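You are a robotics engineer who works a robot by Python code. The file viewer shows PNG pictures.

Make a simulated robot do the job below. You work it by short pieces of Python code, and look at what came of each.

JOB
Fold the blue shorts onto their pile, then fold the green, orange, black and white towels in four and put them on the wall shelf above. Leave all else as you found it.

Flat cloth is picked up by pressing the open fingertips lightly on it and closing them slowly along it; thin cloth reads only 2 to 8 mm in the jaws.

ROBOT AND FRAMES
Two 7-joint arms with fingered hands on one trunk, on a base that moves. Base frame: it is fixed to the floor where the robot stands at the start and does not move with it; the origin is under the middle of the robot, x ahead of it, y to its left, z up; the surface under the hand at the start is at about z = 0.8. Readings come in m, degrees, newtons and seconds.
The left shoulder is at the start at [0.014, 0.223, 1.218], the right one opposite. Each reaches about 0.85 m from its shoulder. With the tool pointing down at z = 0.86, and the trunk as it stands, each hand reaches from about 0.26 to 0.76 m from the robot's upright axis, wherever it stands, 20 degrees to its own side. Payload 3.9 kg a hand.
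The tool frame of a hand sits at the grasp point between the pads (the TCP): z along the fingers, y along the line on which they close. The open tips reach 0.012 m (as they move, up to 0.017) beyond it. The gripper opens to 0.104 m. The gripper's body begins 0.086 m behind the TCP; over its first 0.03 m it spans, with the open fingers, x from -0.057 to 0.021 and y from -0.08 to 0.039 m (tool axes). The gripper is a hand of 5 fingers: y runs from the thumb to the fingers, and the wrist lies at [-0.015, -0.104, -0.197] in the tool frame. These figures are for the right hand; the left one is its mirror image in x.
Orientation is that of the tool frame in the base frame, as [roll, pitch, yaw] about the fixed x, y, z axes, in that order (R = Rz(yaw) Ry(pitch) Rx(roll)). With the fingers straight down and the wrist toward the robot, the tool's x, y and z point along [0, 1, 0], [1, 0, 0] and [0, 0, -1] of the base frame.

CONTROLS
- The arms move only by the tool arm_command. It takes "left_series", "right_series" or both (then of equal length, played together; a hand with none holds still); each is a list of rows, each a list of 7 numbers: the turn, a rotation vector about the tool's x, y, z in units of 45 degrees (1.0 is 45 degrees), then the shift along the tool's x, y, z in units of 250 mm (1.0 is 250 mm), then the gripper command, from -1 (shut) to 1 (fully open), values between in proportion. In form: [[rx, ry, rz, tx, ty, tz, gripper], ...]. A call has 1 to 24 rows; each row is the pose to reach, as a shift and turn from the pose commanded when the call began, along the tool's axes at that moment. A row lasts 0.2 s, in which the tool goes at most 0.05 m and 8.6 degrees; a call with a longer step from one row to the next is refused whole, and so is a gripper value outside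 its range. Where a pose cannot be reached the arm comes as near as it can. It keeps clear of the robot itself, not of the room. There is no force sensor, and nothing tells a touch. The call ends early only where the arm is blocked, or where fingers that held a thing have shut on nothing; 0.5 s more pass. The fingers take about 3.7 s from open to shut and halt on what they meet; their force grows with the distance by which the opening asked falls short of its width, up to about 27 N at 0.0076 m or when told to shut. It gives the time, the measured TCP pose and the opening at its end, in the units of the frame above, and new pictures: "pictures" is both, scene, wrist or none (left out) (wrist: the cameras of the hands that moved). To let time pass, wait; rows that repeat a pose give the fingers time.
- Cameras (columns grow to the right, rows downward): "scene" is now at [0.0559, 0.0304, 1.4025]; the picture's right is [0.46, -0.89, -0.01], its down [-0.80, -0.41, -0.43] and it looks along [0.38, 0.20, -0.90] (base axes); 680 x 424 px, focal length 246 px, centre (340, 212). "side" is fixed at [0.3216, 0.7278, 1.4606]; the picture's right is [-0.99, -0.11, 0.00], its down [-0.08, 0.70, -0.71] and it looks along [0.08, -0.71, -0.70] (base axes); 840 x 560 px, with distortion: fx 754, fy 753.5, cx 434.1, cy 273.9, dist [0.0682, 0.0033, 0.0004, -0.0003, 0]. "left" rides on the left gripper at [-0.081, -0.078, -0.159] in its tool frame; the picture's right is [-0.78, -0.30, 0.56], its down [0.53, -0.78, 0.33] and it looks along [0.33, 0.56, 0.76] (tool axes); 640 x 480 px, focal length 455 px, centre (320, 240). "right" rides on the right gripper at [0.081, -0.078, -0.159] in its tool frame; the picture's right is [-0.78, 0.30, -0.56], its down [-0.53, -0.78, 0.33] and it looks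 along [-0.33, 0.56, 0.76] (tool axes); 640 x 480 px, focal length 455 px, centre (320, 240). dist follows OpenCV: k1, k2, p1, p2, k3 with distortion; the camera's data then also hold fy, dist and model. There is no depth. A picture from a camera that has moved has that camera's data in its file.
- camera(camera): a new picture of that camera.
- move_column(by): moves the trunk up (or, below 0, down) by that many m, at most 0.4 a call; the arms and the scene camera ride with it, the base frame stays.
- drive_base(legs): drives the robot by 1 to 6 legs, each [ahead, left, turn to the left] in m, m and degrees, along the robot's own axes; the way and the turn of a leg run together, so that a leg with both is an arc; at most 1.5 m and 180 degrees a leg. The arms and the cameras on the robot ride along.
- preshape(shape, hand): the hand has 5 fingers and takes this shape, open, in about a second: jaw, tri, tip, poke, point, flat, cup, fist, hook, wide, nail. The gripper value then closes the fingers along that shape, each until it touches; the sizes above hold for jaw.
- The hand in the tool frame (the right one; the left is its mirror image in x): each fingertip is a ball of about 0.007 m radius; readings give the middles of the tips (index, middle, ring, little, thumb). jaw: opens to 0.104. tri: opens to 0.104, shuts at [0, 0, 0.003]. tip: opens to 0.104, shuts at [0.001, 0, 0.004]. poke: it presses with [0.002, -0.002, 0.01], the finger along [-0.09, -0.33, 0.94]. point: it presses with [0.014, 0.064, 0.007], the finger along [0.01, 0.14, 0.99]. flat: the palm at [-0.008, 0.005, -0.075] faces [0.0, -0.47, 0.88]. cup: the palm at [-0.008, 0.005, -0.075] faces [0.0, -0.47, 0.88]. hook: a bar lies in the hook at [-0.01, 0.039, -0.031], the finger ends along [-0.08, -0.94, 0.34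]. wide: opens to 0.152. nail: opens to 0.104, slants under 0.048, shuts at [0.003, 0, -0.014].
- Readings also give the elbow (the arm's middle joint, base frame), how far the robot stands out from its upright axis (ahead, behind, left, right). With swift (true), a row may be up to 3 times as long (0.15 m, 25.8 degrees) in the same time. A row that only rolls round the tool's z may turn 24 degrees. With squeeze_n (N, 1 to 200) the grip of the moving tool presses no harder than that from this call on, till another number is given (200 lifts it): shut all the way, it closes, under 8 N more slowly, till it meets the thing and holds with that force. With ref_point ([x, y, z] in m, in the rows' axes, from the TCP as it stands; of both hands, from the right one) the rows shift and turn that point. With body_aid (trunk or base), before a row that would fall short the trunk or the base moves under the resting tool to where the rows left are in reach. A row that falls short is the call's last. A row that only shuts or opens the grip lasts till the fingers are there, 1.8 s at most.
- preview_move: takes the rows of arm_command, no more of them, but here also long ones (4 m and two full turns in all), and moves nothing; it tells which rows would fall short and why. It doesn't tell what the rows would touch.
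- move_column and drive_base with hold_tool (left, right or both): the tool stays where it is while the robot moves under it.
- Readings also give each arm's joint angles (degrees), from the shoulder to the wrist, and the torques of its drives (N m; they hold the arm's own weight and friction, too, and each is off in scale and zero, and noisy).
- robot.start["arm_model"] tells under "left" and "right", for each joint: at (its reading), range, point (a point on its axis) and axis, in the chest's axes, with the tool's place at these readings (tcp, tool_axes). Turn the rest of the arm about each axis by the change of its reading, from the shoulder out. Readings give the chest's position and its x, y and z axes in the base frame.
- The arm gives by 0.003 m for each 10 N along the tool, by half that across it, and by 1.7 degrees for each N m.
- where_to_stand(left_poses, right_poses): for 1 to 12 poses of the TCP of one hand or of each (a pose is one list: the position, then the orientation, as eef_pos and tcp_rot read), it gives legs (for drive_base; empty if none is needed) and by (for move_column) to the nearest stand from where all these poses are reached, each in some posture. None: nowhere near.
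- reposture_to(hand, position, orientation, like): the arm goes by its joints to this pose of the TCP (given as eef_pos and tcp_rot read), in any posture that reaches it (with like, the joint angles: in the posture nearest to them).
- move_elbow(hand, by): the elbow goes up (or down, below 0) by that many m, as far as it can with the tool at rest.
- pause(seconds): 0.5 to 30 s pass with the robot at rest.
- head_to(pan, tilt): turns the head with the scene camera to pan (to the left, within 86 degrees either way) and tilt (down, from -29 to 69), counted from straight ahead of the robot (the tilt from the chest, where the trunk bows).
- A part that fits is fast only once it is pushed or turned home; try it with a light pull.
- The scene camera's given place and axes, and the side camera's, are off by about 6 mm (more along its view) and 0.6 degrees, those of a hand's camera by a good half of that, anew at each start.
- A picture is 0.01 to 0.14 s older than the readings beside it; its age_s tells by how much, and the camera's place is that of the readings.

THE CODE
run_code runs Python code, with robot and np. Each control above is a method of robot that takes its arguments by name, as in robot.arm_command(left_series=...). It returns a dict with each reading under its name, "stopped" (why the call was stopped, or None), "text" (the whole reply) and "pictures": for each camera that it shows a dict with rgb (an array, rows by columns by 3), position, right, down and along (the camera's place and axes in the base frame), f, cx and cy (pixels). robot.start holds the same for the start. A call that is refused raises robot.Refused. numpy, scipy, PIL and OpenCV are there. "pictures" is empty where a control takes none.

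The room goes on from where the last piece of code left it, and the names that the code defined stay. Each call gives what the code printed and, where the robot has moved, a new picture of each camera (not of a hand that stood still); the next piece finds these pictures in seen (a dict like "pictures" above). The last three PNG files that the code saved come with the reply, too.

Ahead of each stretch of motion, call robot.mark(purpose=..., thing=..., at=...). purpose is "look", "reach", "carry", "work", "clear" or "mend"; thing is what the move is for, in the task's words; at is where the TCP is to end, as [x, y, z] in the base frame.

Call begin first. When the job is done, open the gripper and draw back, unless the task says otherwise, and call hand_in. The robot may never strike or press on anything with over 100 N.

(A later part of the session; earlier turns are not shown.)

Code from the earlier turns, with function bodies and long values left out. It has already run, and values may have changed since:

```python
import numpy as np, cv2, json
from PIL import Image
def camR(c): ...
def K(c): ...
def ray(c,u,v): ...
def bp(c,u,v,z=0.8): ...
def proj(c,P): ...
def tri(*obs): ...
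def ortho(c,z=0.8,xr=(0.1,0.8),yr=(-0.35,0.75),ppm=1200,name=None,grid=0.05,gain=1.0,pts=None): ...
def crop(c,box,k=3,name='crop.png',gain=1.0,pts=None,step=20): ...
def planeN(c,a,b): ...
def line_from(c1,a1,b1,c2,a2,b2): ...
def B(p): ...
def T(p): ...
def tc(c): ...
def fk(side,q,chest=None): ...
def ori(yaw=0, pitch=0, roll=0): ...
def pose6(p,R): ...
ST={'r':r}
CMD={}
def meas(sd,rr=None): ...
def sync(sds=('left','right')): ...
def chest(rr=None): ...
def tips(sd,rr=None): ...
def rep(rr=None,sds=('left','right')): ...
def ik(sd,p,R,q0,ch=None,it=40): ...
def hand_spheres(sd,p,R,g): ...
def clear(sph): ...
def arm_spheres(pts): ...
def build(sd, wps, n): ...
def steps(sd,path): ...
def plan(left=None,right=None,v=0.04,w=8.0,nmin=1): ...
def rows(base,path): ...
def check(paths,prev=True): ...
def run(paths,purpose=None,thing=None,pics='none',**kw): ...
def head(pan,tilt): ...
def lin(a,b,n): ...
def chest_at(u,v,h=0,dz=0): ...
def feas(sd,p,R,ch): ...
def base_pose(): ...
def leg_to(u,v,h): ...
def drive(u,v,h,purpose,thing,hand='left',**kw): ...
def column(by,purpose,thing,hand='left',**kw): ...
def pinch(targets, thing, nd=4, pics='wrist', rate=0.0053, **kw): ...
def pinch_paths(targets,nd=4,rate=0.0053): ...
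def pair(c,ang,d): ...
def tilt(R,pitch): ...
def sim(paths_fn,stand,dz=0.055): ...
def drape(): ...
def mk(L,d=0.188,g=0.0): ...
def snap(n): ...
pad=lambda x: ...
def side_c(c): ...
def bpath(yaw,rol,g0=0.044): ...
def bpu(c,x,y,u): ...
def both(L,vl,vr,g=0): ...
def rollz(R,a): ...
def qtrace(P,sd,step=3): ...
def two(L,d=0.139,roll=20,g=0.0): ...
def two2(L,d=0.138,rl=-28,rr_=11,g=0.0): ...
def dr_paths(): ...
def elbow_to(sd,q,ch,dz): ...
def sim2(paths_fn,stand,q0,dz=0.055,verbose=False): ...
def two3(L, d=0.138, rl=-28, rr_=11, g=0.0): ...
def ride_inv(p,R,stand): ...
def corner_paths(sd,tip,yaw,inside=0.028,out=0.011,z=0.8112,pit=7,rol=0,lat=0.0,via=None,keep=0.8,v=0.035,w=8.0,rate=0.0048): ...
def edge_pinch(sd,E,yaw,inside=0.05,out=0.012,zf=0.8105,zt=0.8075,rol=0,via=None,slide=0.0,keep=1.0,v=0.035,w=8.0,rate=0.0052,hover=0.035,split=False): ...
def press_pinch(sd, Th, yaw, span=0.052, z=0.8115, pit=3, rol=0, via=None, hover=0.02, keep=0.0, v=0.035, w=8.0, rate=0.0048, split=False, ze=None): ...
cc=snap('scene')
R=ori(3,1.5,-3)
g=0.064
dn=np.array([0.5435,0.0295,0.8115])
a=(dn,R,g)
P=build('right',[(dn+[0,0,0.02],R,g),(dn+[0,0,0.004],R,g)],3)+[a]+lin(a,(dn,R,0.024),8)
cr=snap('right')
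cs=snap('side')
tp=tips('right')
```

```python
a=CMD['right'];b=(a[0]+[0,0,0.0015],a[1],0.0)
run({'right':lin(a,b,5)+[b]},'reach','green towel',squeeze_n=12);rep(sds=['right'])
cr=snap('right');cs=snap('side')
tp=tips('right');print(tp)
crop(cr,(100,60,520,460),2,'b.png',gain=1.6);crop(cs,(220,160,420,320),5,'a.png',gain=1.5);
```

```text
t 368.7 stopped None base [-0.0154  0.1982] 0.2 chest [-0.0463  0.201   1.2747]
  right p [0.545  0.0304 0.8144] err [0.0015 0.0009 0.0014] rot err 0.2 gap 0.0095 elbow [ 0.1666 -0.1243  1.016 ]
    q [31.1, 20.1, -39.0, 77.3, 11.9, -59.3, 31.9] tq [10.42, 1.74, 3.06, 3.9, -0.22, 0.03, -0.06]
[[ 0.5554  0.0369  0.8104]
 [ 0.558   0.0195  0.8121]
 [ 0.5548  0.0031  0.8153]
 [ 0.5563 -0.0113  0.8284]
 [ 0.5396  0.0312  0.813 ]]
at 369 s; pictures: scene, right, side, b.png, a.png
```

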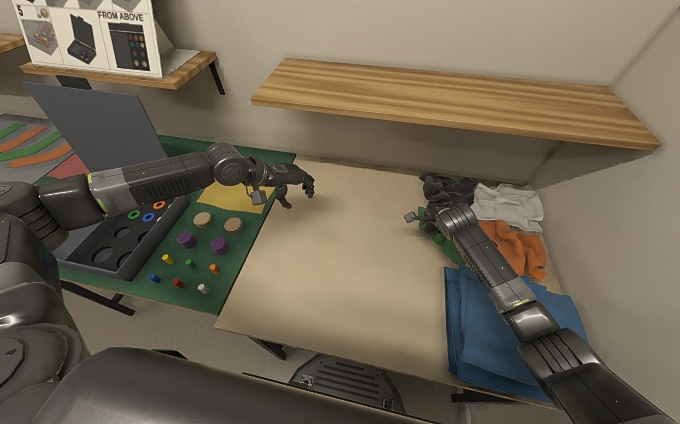

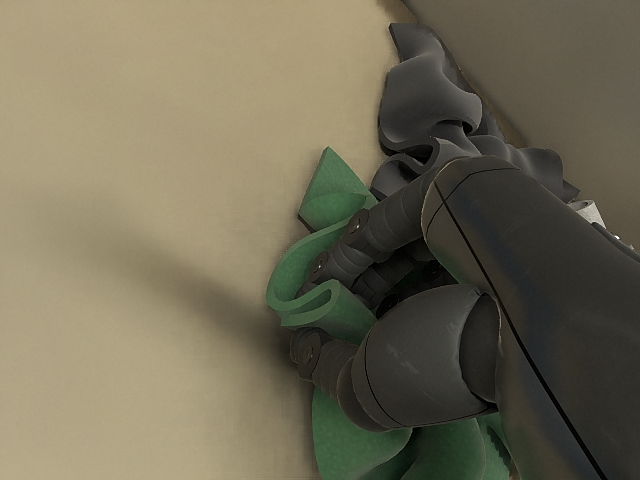

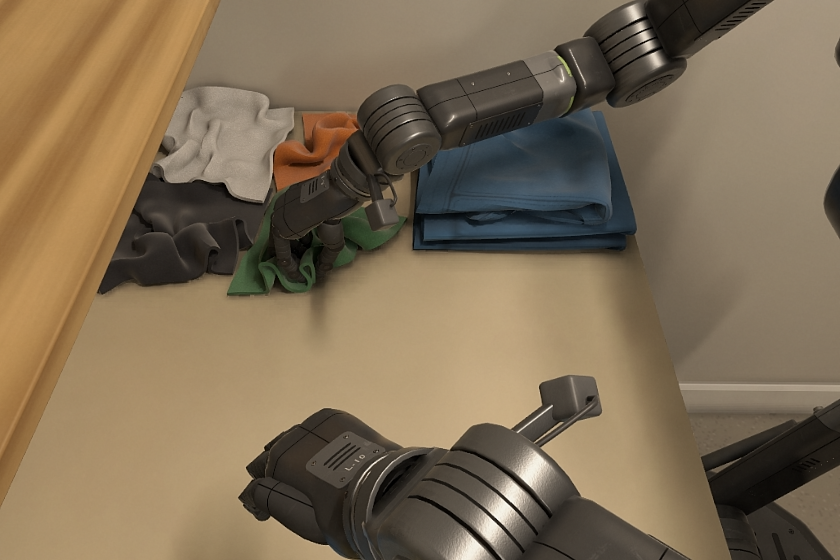

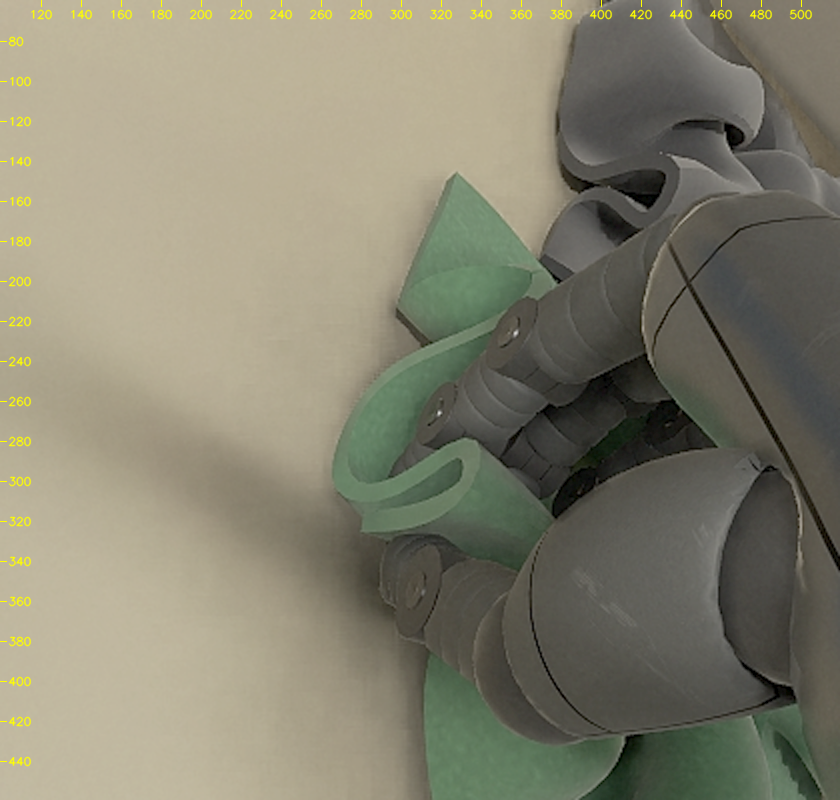

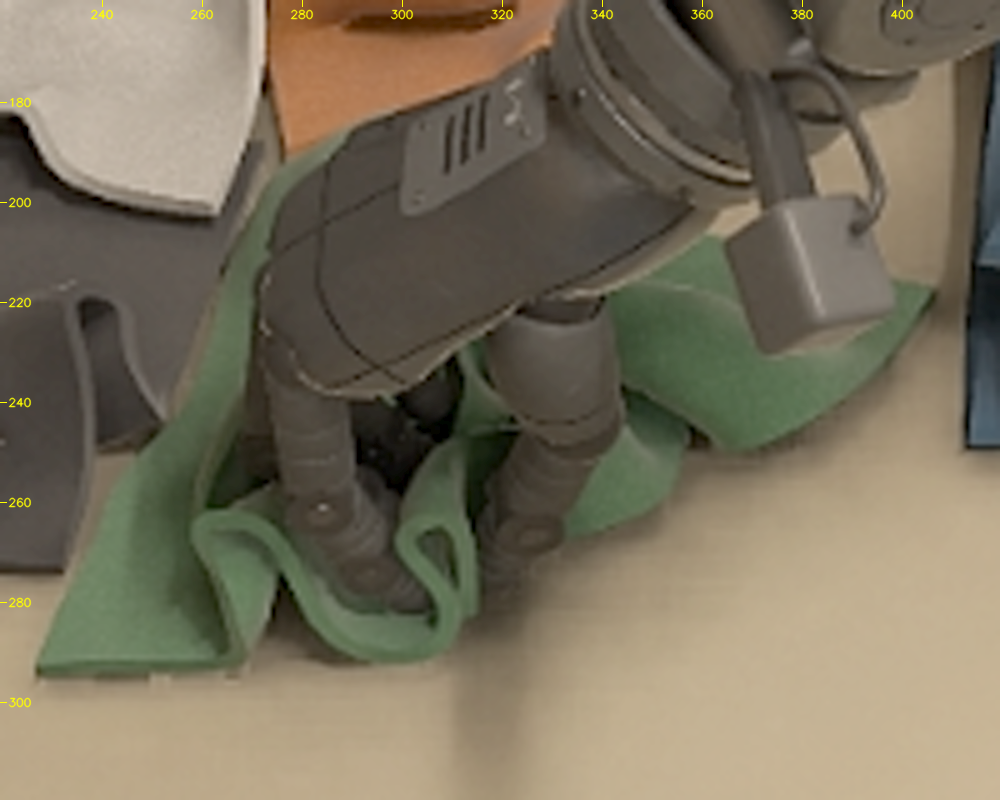

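```python
P=plan(right=[((0.535,0.04,0.88),ori(8,3,0),0.0),((0.49,0.11,1.02),ori(30,8,0),0.0),((0.47,0.20,1.11),ori(55,12,0),0.0)],v=0.04)
check(P);qtrace(P,'right')
```

```text
right 13 rows ikerr 0.0000 q [ 53.  19. -39. 104.  56. -80.   1.] elbow [ 0.253 -0.12   1.101] {'table': (0.061, 'f'), 'shelf': (0.067, 'f'), 'pile': (0.06, 'palm')}
preview: every row is in reach
right fingertips at the last pose, as now bent (base frame): [[0.444, 0.266, 1.108], [0.46, 0.258, 1.109], [0.473, 0.246, 1.111], [0.485, 0.239, 1.123], [0.441, 0.248, 1.107]]
    [31, 21, -39, 80, 14, -61, 31]
    [33, 26, -37, 92, 23, -67, 26]
    [38, 28, -37, 106, 34, -75, 19]
    [47, 25, -38, 108, 47, -79, 10]
    [53, 19, -39, 104, 56, -80, 1]
at 369 s; pictures: scene, side
```

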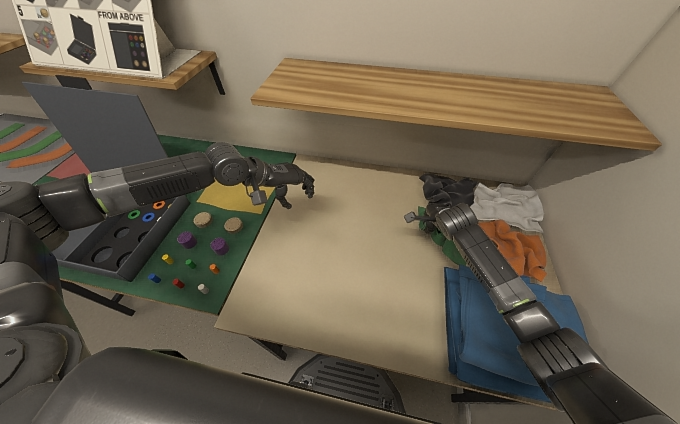

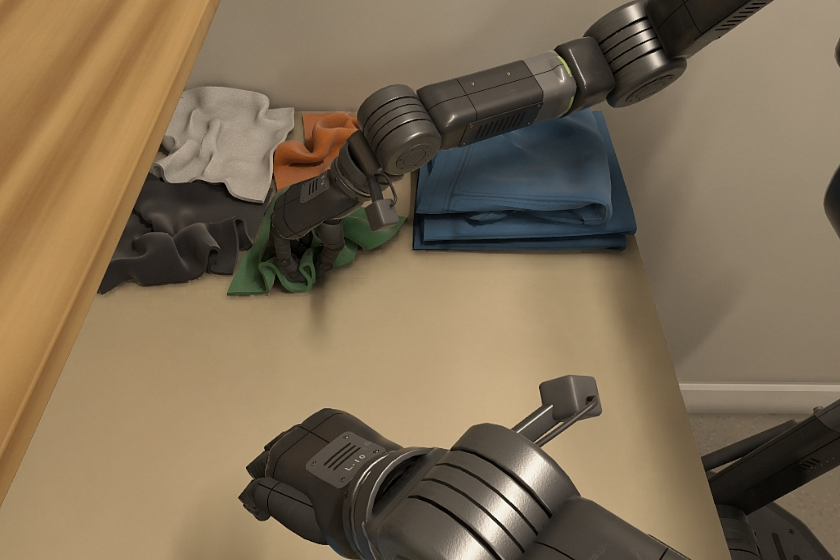

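```python
P=plan(right=[((0.535,0.04,0.88),ori(8,3,0),0.0),((0.49,0.11,1.01),ori(30,8,0),0.0),((0.47,0.21,1.095),ori(55,12,0),0.0)],v=0.035)
run(P,'carry','green towel');rep(sds=['right'])
cr=snap('right');cs=snap('side');cl=snap('left');cc=snap('scene')
crop(cs,(150,180,450,420),3,'a.png',gain=1.5);Image.fromarray(cl['rgb']).save('b.png');crop(cc,(300,130,500,310),5,'c.png',gain=1.5);
```

```text
t 372.9 stopped None base [-0.0154  0.1982] 0.2 chest [-0.0456  0.2011  1.2753]
  right p [0.4713 0.209  1.094 ] err [ 0.0013 -0.001  -0.001 ] rot err 0.3 gap 0.0052 elbow [ 0.249  -0.1179  1.094 ]
    q [52.0, 19.0, -40.2, 103.8, 54.3, -77.6, 1.6] tq [13.88, 0.0, 5.4, 3.8, -0.06, 0.99, -0.02]
at 373 s; pictures: scene, right, side, a.png, b.png, c.png
```

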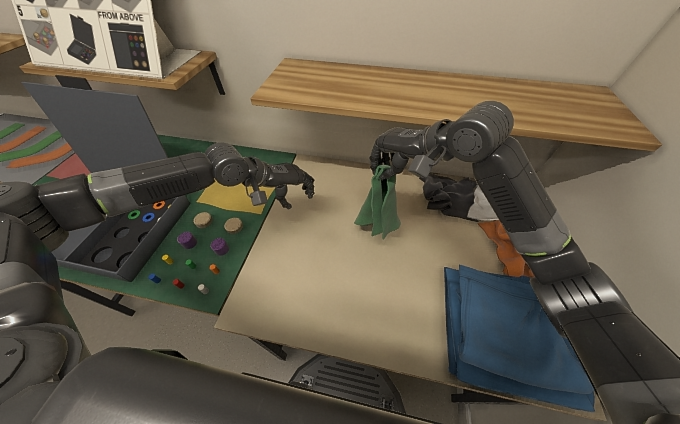

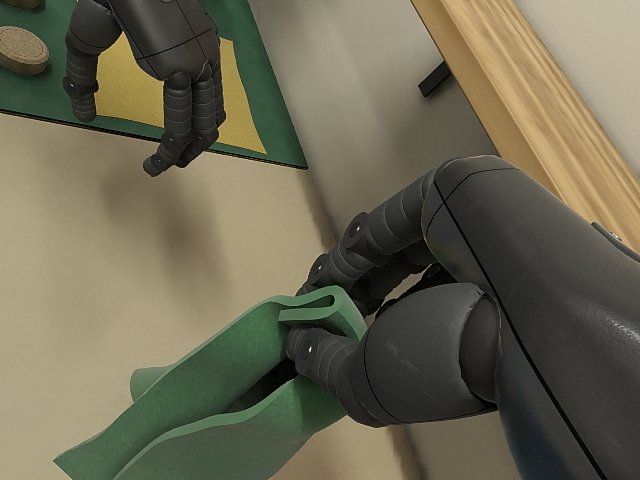

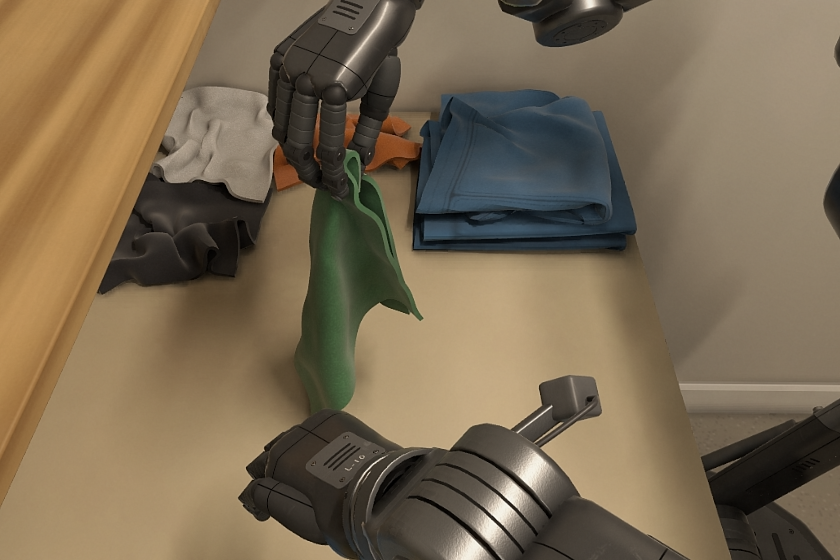

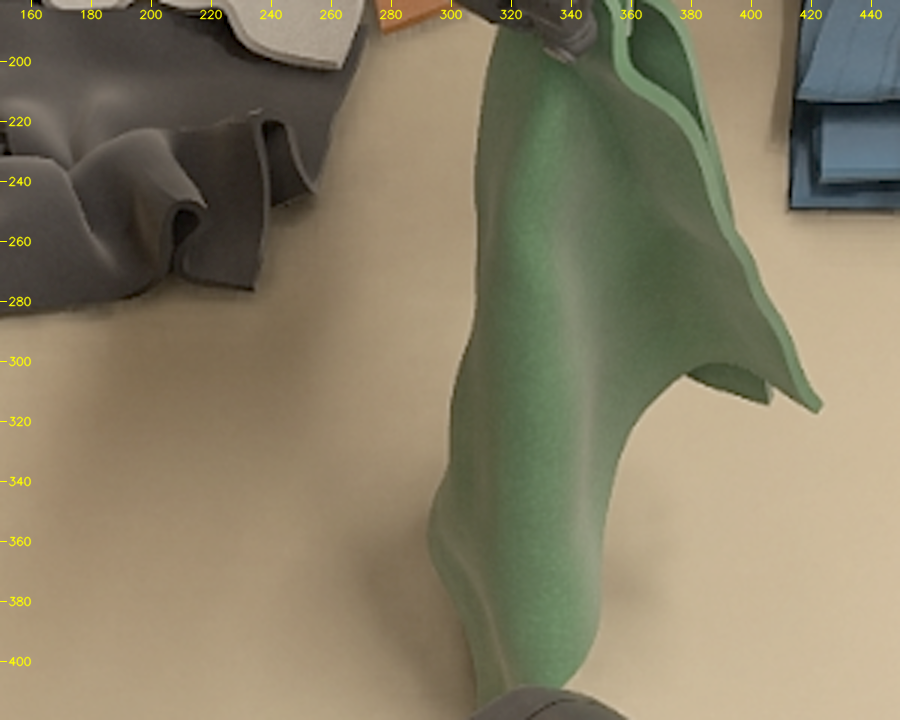

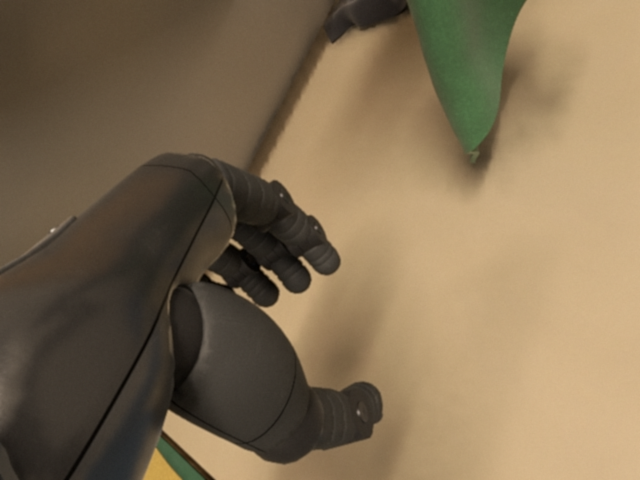

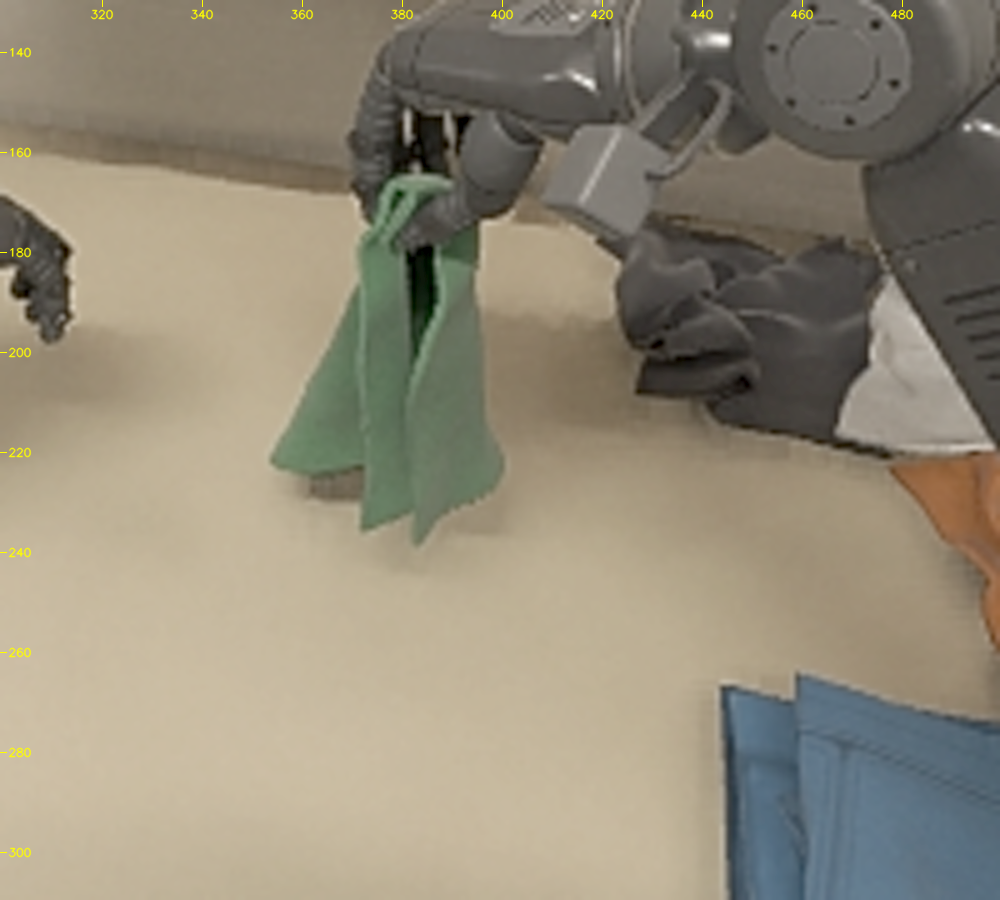

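```python
print('G2',tri((cc,371.8,235.5),(cs,423,316),(cr,54,461)))
print('G2',tri((cs,423,316),(cr,54,461)))
print('G4',tri((cc,382.8,238.5),(cs,406.5,313.5)))
print('G3',tri((cc,354,221),(cl,473,160)))
print('G2 edge top',tri((cs,360,207),(cr,265,300)))
def epi(c1,uv,c2,zs):
    return [(z,proj(c2,bp(c1,*uv,z)).round(0).tolist()) for z in zs]
for uv in [(400,262),(385,225),(395,301),(380,304),(362,320)]:
    print(uv,[(z,bp(cs,*uv,z).round(3).tolist(),proj(cc,bp(cs,*uv,z)).round(0).tolist()) for z in (0.93,0.96,0.99,1.02)])
```

```text
G2 (array([0.4098, 0.2037, 0.9263]), [0.004, 0.001, 0.0038])
G2 (array([0.4099, 0.2004, 0.9231]), [0.0009, 0.0009])
G4 (array([0.4266, 0.1757, 0.8986]), [0.0013, 0.0013])
G3 (array([0.4953, 0.2674, 0.8542]), [0.0031, 0.0031])
G2 edge top (array([0.459 , 0.226 , 1.0805]), [0.0005, 0.0005])
(400, 262) [(0.93, [0.434, 0.132, 0.93], [402.0, 232.0]), (0.96, [0.432, 0.164, 0.96], [391.0, 224.0]), (0.99, [0.431, 0.195, 0.99], [381.0, 216.0]), (1.02, [0.429, 0.226, 1.02], [369.0, 207.0])]
(385, 225) [(0.93, [0.451, 0.075, 0.93], [424.0, 231.0]), (0.96, [0.449, 0.109, 0.96], [413.0, 223.0]), (0.99, [0.446, 0.144, 0.99], [402.0, 214.0]), (1.02, [0.443, 0.178, 1.02], [390.0, 205.0])]
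(395, 301) [(0.93, [0.438, 0.187, 0.93], [381.0, 228.0]), (0.96, [0.436, 0.215, 0.96], [372.0, 220.0]), (0.99, [0.434, 0.243, 0.99], [362.0, 212.0]), (1.02, [0.432, 0.271, 1.02], [351.0, 203.0])]
(380, 304) [(0.93, [0.452, 0.19, 0.93], [380.0, 223.0]), (0.96, [0.449, 0.218, 0.96], [371.0, 216.0]), (0.99, [0.447, 0.246, 0.99], [361.0, 207.0]), (1.02, [0.444, 0.274, 1.02], [350.0, 199.0])]
(362, 320) [(0.93, [0.468, 0.211, 0.93], [373.0, 217.0]), (0.96, [0.464, 0.238, 0.96], [364.0, 210.0]), (0.99, [0.461, 0.264, 0.99], [355.0, 202.0]), (1.02, [0.457, 0.291, 1.02], [345.0, 194.0])]
at 373 s; pictures: none, as the robot has not moved
```

```python
crop(cr,(30,260,380,480),3,'a.png',gain=1.6);crop(cc,(345,155,410,245),11,'b.png',gain=1.6,step=10);crop(cs,(290,140,440,340),5,'c.png',gain=1.7,step=10);
```

```text
at 373 s; pictures: a.png, b.png, c.png
```

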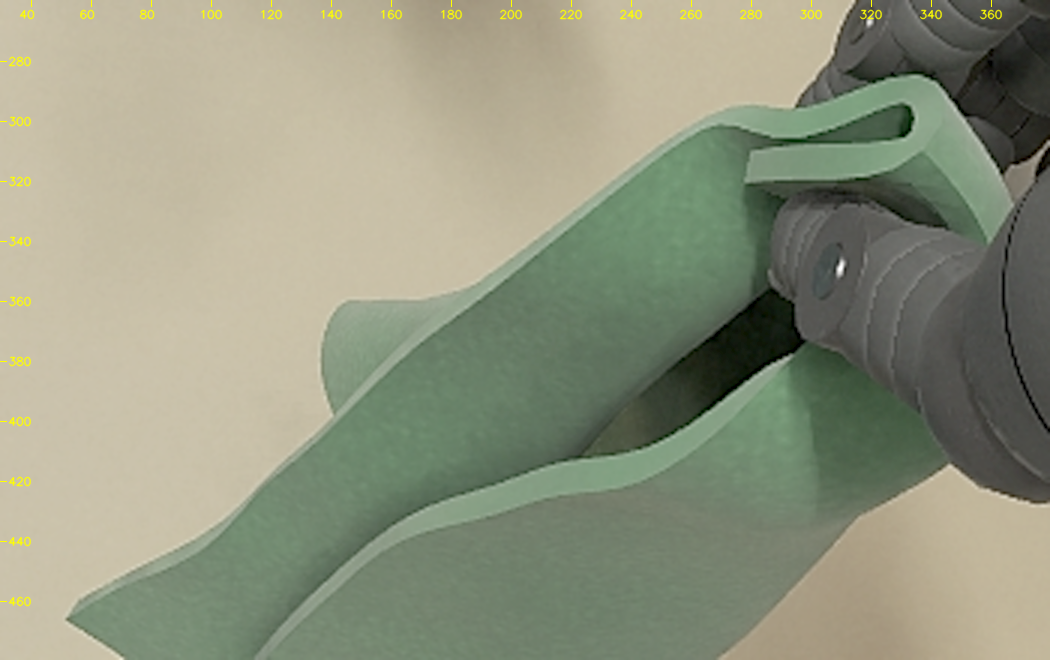

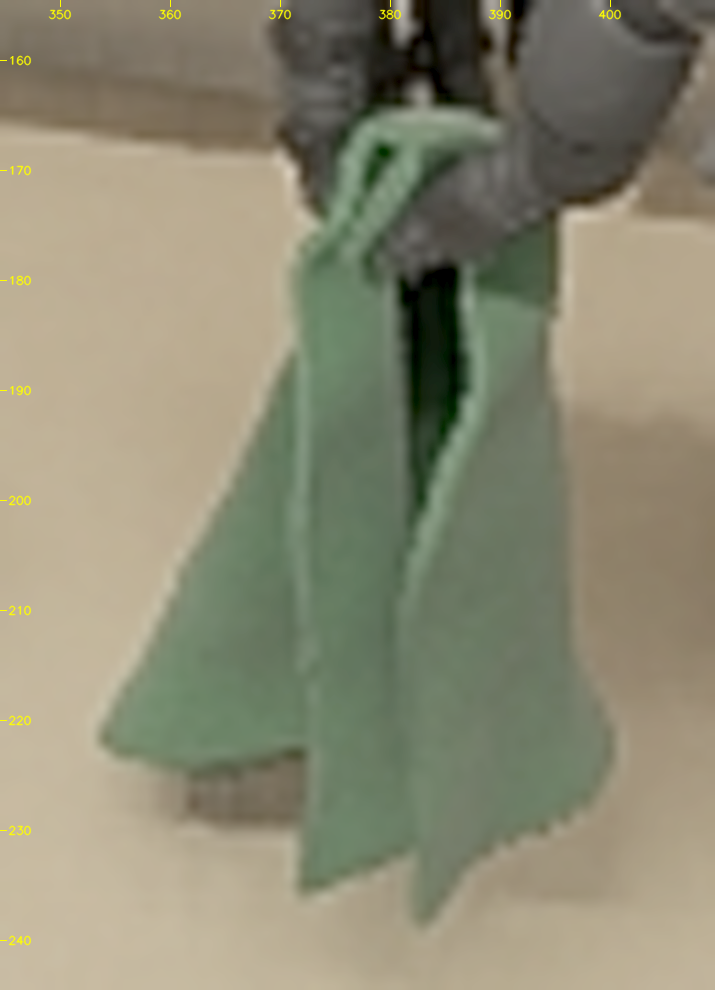

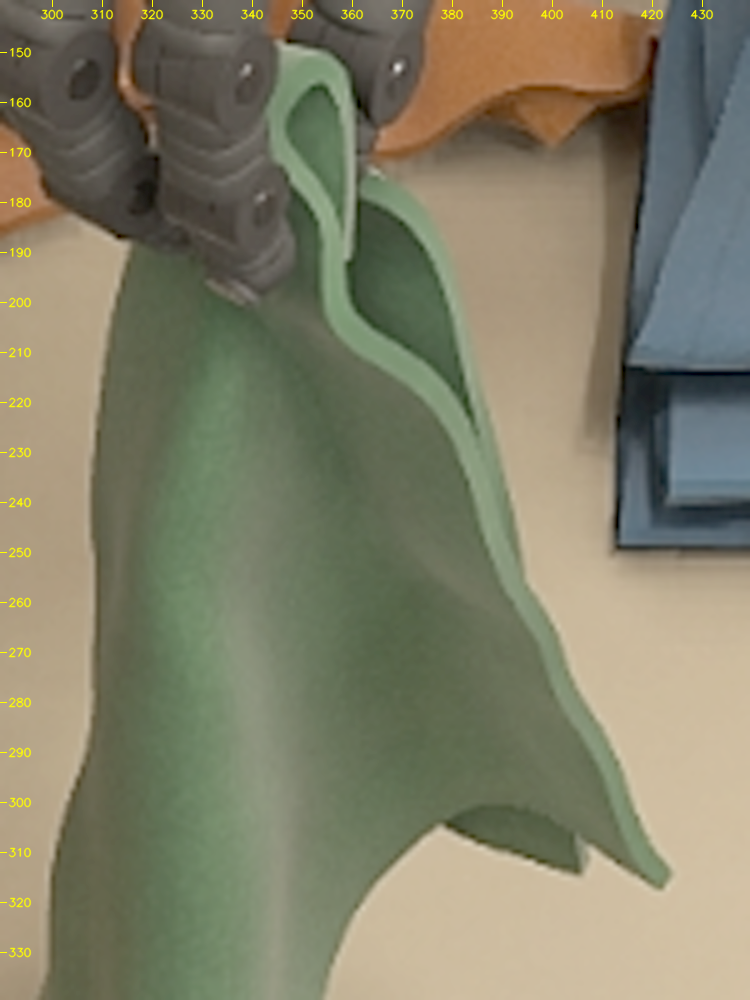

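```python
def dens(L,n=200):
    L=np.array(L,float);s=np.r_[0,np.cumsum(np.linalg.norm(np.diff(L,axis=0),axis=1))];t=np.linspace(0,s[-1],n)
    return np.stack([np.interp(t,s,L[:,0]),np.interp(t,s,L[:,1])],1)
def match(c1,L1,c2,L2):
    D=dens(L2,80);out=[]
    for uv in L1:
        best=min((tri((c1,*uv),(c2,*w)) for w in D),key=lambda x:x[1][0])
        out.append(best[0]);print(uv,best)
    return np.array(out)
e12s=[(357,200),(371,214),(382,227),(391,255),(402,275),(412,292),(422.5,316)]
e12c=[(375,174),(371.5,179),(372,190),(371.5,203),(372.5,214),(372.7,225),(372,235.5)]
E12=match(cs,e12s,cc,e12c)
e14r=[(290,383),(250,413),(215,419),(170,433),(140,457),(118,478)]
e14c=[(387,180),(388,189),(385.5,196),(382.5,204),(381.3,212),(381.8,222),(382.3,232),(382.8,238.5)]
E14=match(cr,e14r,cc,e14c)
print(tri((cs,392,301),(cc,381.5,231.5)),tri((cs,379,305),(cc,388,232)))
```

```text
(357, 200) (array([0.4602, 0.2276, 1.0884]), [0.0001, 0.0001])
(371, 214) (array([0.4501, 0.2282, 1.0747]), [0.0001, 0.0001])
(382, 227) (array([0.4422, 0.2248, 1.0578]), [0.0003, 0.0003])
(391, 255) (array([0.4368, 0.222 , 1.0246]), [0.0002, 0.0002])
(402, 275) (array([0.4285, 0.2152, 0.9938]), [0.0001, 0.0001])
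(412, 292) (array([0.42  , 0.2106, 0.9669]), [0.0003, 0.0003])
(422.5, 316) (array([0.4114, 0.2078, 0.9321]), [0.0004, 0.0004])
(290, 383) (array([0.4788, 0.1929, 1.0568]), [0.0, 0.0])
(250, 413) (array([0.4868, 0.19  , 1.0048]), [0.0001, 0.0001])
(215, 419) (array([0.4758, 0.1937, 0.9858]), [0.0001, 0.0001])
(170, 433) (array([0.4534, 0.1937, 0.9762]), [0.0001, 0.0001])
(140, 457) (array([0.4461, 0.1881, 0.9482]), [0.0, 0.0])
(118, 478) (array([0.4422, 0.1826, 0.9198]), [0.0002, 0.0002])
(array([0.4379, 0.1812, 0.9195]), [0.0046, 0.0046]) (array([0.454 , 0.1627, 0.8961]), [0.0026, 0.0026])
at 373 s; pictures: none, as the robot has not moved
```

```python
P=plan(right=[((0.45,0.16,1.115),ori(10,15,55),0.0)],left=[((0.45,0.38,0.97),ori(10,5,-70),0.045)],v=0.035)
check(P);qtrace(P,'right');qtrace(P,'left')
```

```text
left 13 rows ikerr 0.0001 q [ 14.  57. -40. 102. 142.  -8. -18.] elbow [0.053 0.69  1.093] {}
right 13 rows ikerr 0.0003 q [ 24.  21. -14. 115.  60. -62.  34.] elbow [ 0.136 -0.134  1.003] {'shelf': (0.069, 'f'), 'pile': (0.053, 'elbow')}
hand-hand (np.float64(0.19275079060203384), 'f', 'f')
preview: every row is in reach
left fingertips at the last pose, as now bent (base frame): [[0.434, 0.432, 0.977], [0.434, 0.438, 0.962], [0.432, 0.447, 0.948], [0.431, 0.464, 0.938], [0.371, 0.417, 0.966]]
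right fingertips at the last pose, as now bent (base frame): [[0.437, 0.22, 1.12], [0.441, 0.211, 1.105], [0.444, 0.199, 1.093], [0.451, 0.182, 1.089], [0.423, 0.212, 1.113]]
    [51, 19, -39, 104, 55, -77, 3]
    [45, 21, -33, 107, 57, -74, 10]
    [38, 22, -26, 110, 59, -69, 19]
    [30, 22, -19, 113, 60, -65, 28]
    [24, 21, -14, 115, 60, -62, 34]
    [63, 63, -80, 102, 82, -32, -5]
    [57, 64, -77, 101, 96, -24, -5]
    [46, 65, -70, 100, 118, -16, -11]
    [27, 62, -52, 101, 136, -11, -18]
    [14, 57, -40, 102, 142, -8, -18]
at 376 s; pictures: scene, side
```

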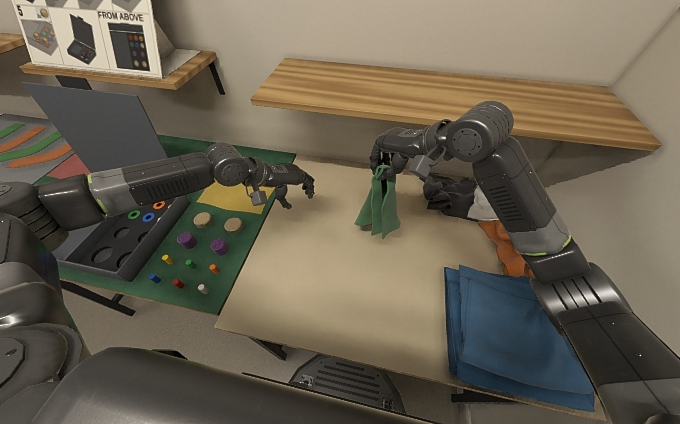

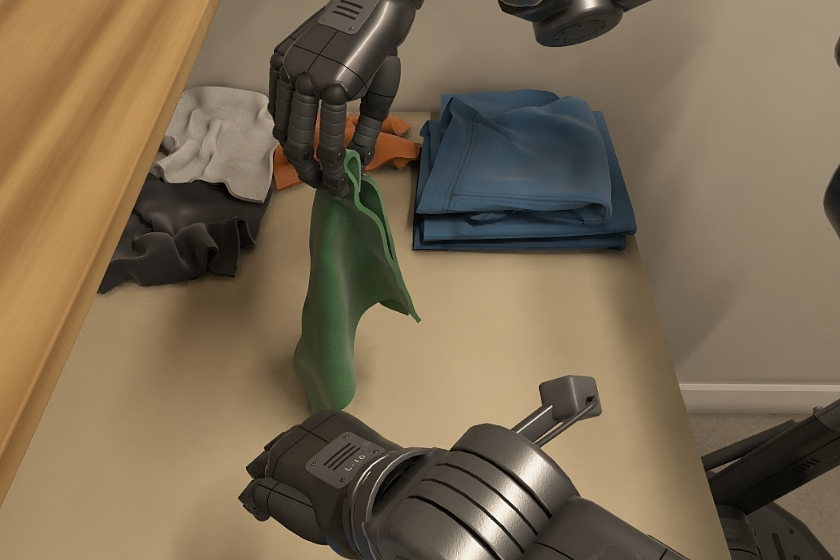

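```python
P=plan(right=[((0.45,0.17,1.125),ori(10,15,60),0.0)],left=[((0.44,0.36,0.98),ori(10,10,-58),0.045)],v=0.035)
run(P,'reach','green towel',main='left');rep()
cr=snap('right');cs=snap('side');cl=snap('left');cc=snap('scene')
crop(cs,(260,60,500,420),2.5,'a.png',gain=1.6);crop(cc,(320,130,440,260),7,'c.png',gain=1.5,step=10);
```

```text
t 378.7 stopped None base [-0.0154  0.1982] 0.2 chest [-0.0469  0.2006  1.2753]
  left p [0.4391 0.3593 0.9807] err [-0.0009 -0.0007  0.0007] rot err 0.2 gap 0.0447 elbow [0.0453 0.6854 1.086 ]
    q [10.9, 55.2, -34.8, 112.8, 40.2, -14.6, 72.2] tq [12.25, 9.99, 5.98, 5.55, -0.12, 1.52, -0.07]
  right p [0.4502 0.1685 1.1239] err [ 0.0002 -0.0015 -0.0011] rot err 0.3 gap 0.0046 elbow [ 0.136  -0.1277  1.    ]
    q [24.0, 19.4, -13.8, 113.7, 63.6, -59.6, 33.9] tq [11.39, 1.85, 3.31, 5.27, 0.38, 1.06, -0.03]
at 379 s; pictures: scene, right, left, side, a.png, c.png
```

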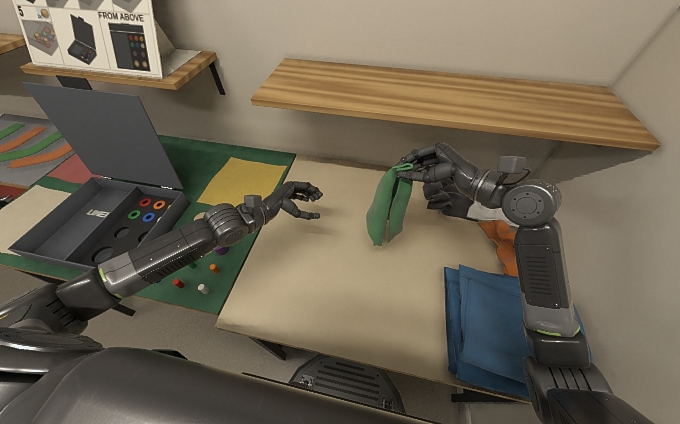

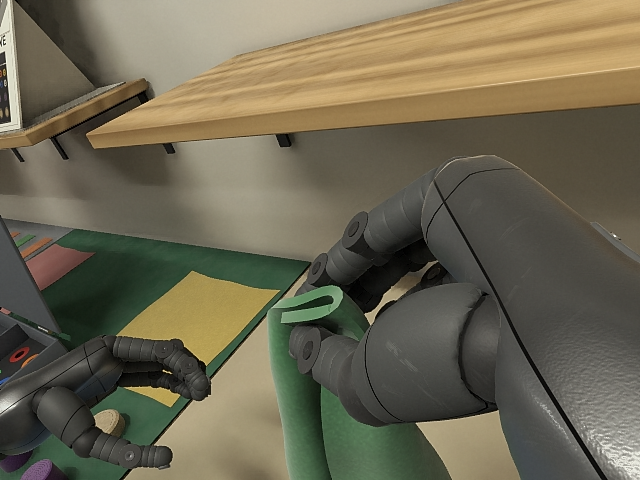

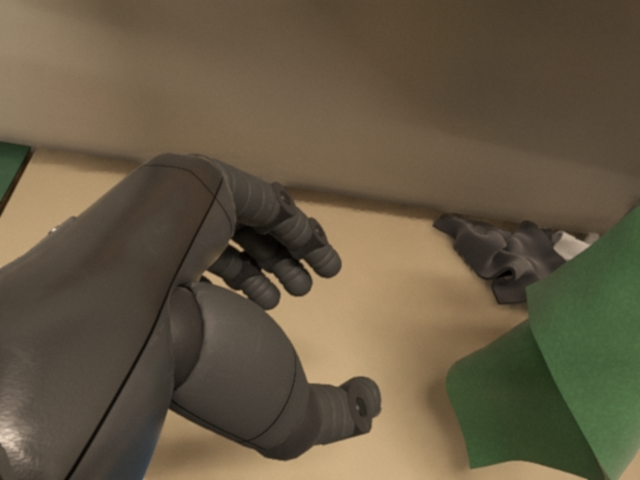

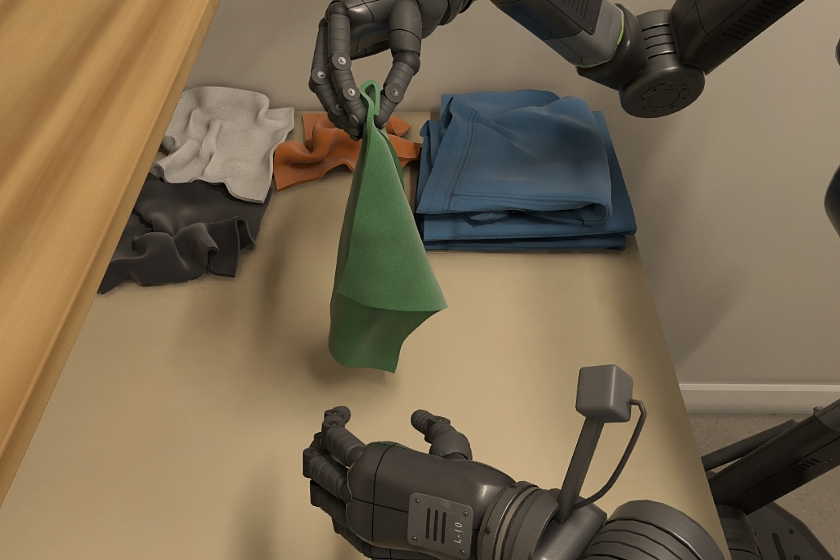

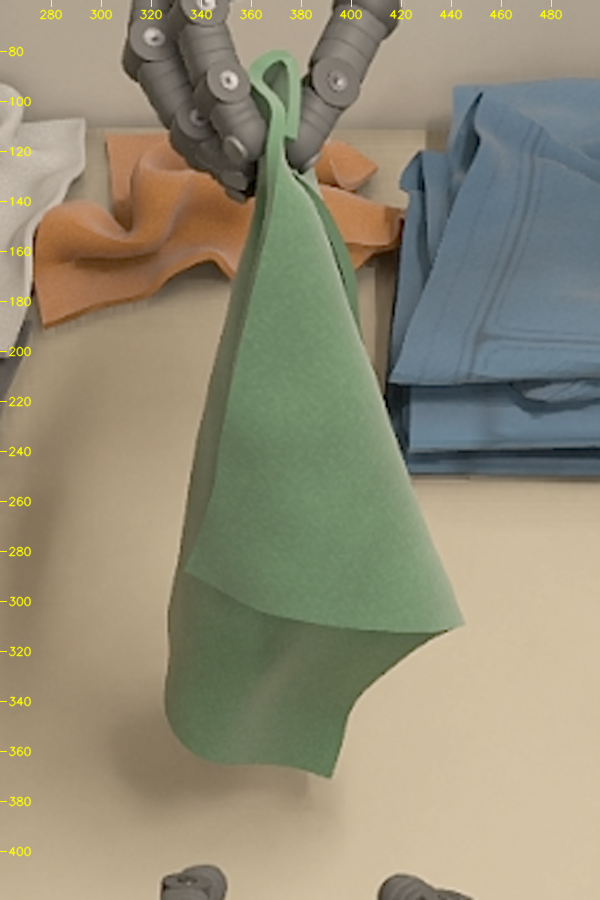

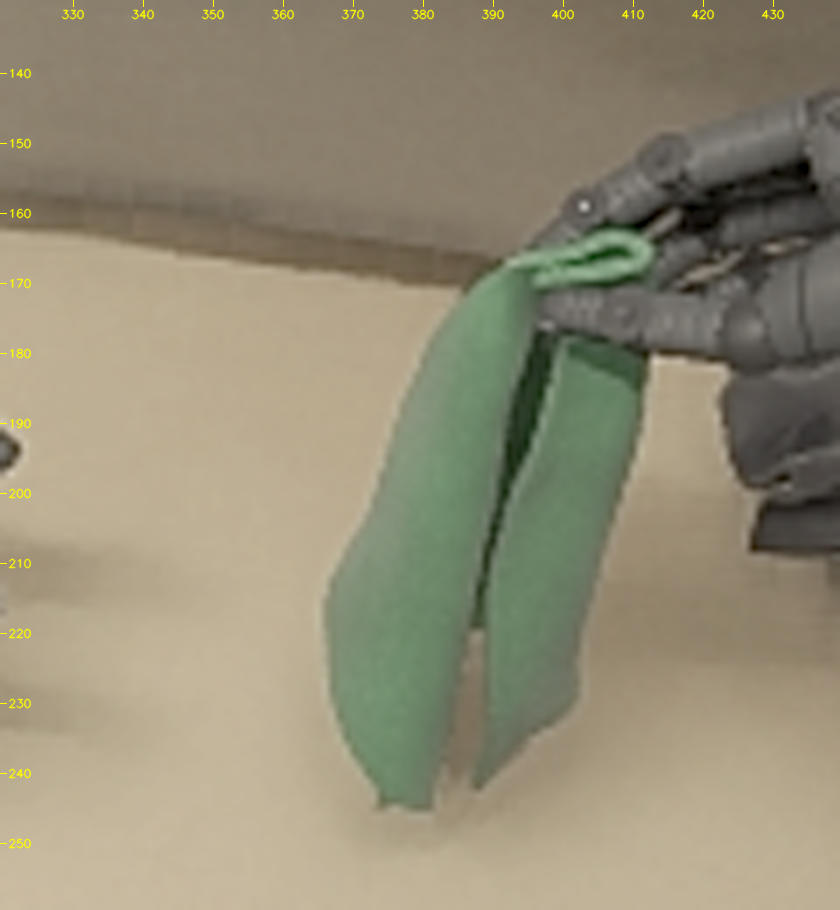

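```python
cr=snap('right');cs=snap('side');cl=snap('left');cc=snap('scene')
crop(cl,(420,190,640,480),3,'b.png',gain=1.7);crop(cs,(310,240,470,390),6,'a.png',gain=1.7,step=10)
print('G2',tri((cl,527,289),(cs,334.5,288)))
print('G3',tri((cl,471,468),(cs,393,371)))
print('fold',tri((cl,613,479),(cs,446,309)),tri((cc,380,245),(cs,446,309)))
print('lobe',tri((cl,447,378),(cs,333,355)))
for p in [tri((cl,471,468),(cs,393,371))[0]]: print(proj(cc,p))
```

```text
G2 (array([0.4912, 0.2019, 0.9647]), [0.0003, 0.0003])
G3 (array([0.444 , 0.1815, 0.8159]), [0.0006, 0.0006])
fold (array([0.3869, 0.196 , 0.9321]), [0.0031, 0.0031]) (array([0.3897, 0.1835, 0.9168]), [0.002, 0.002])
lobe (array([0.5054, 0.1869, 0.8454]), [0.0025, 0.0025])
[377.9014 247.258 ]
at 382 s; pictures: b.png, a.png
```

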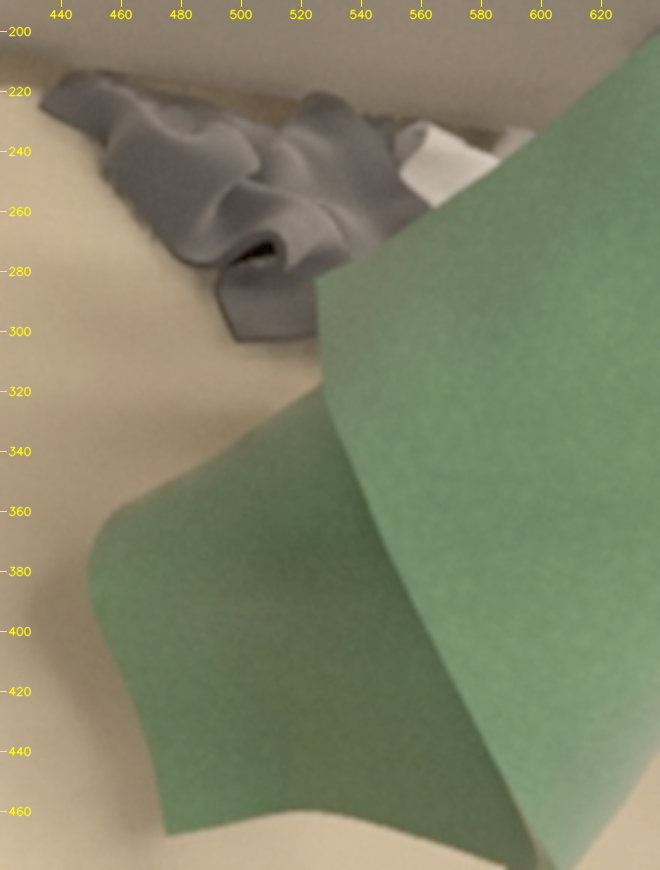

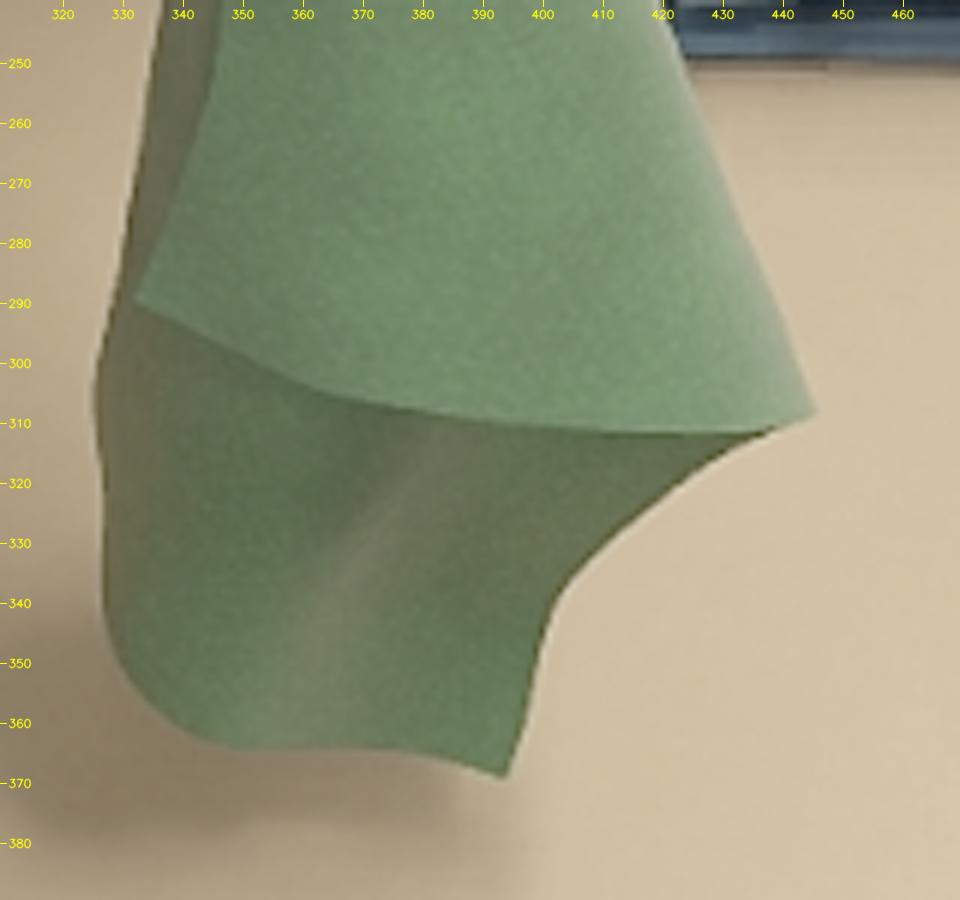

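```python
P=plan(right=[((0.45,0.19,1.135),ori(10,15,28),0.0)],v=0.035,w=6)
run(P,'carry','green towel');rep(sds=['right'])
def look(sb=(260,60,500,420),cb=(320,130,440,260)):
    global cr,cs,cl,cc
    cr=snap('right');cs=snap('side');cl=snap('left');cc=snap('scene')
    if sb: crop(cs,sb,900/max(sb[2]-sb[0],sb[3]-sb[1]),'a.png',gain=1.6)
    if cb: crop(cc,cb,900/max(cb[2]-cb[0],cb[3]-cb[1]),'c.png',gain=1.5,step=10)
look();Image.fromarray(cl['rgb']).save('b.png')
```

```text
t 383.4 stopped None base [-0.0154  0.1982] 0.2 chest [-0.0465  0.2011  1.2753]
  right p [0.4506 0.1889 1.1343] err [ 0.0006 -0.0011 -0.0007] rot err 0.2 gap 0.0046 elbow [ 0.2101 -0.1143  1.048 ]
    q [40.5, 17.9, -30.3, 121.5, 33.5, -83.4, 48.0] tq [11.69, -0.25, 3.85, 3.65, -0.45, 1.09, -0.02]
at 384 s; pictures: scene, right, side, a.png, c.png, b.png
```

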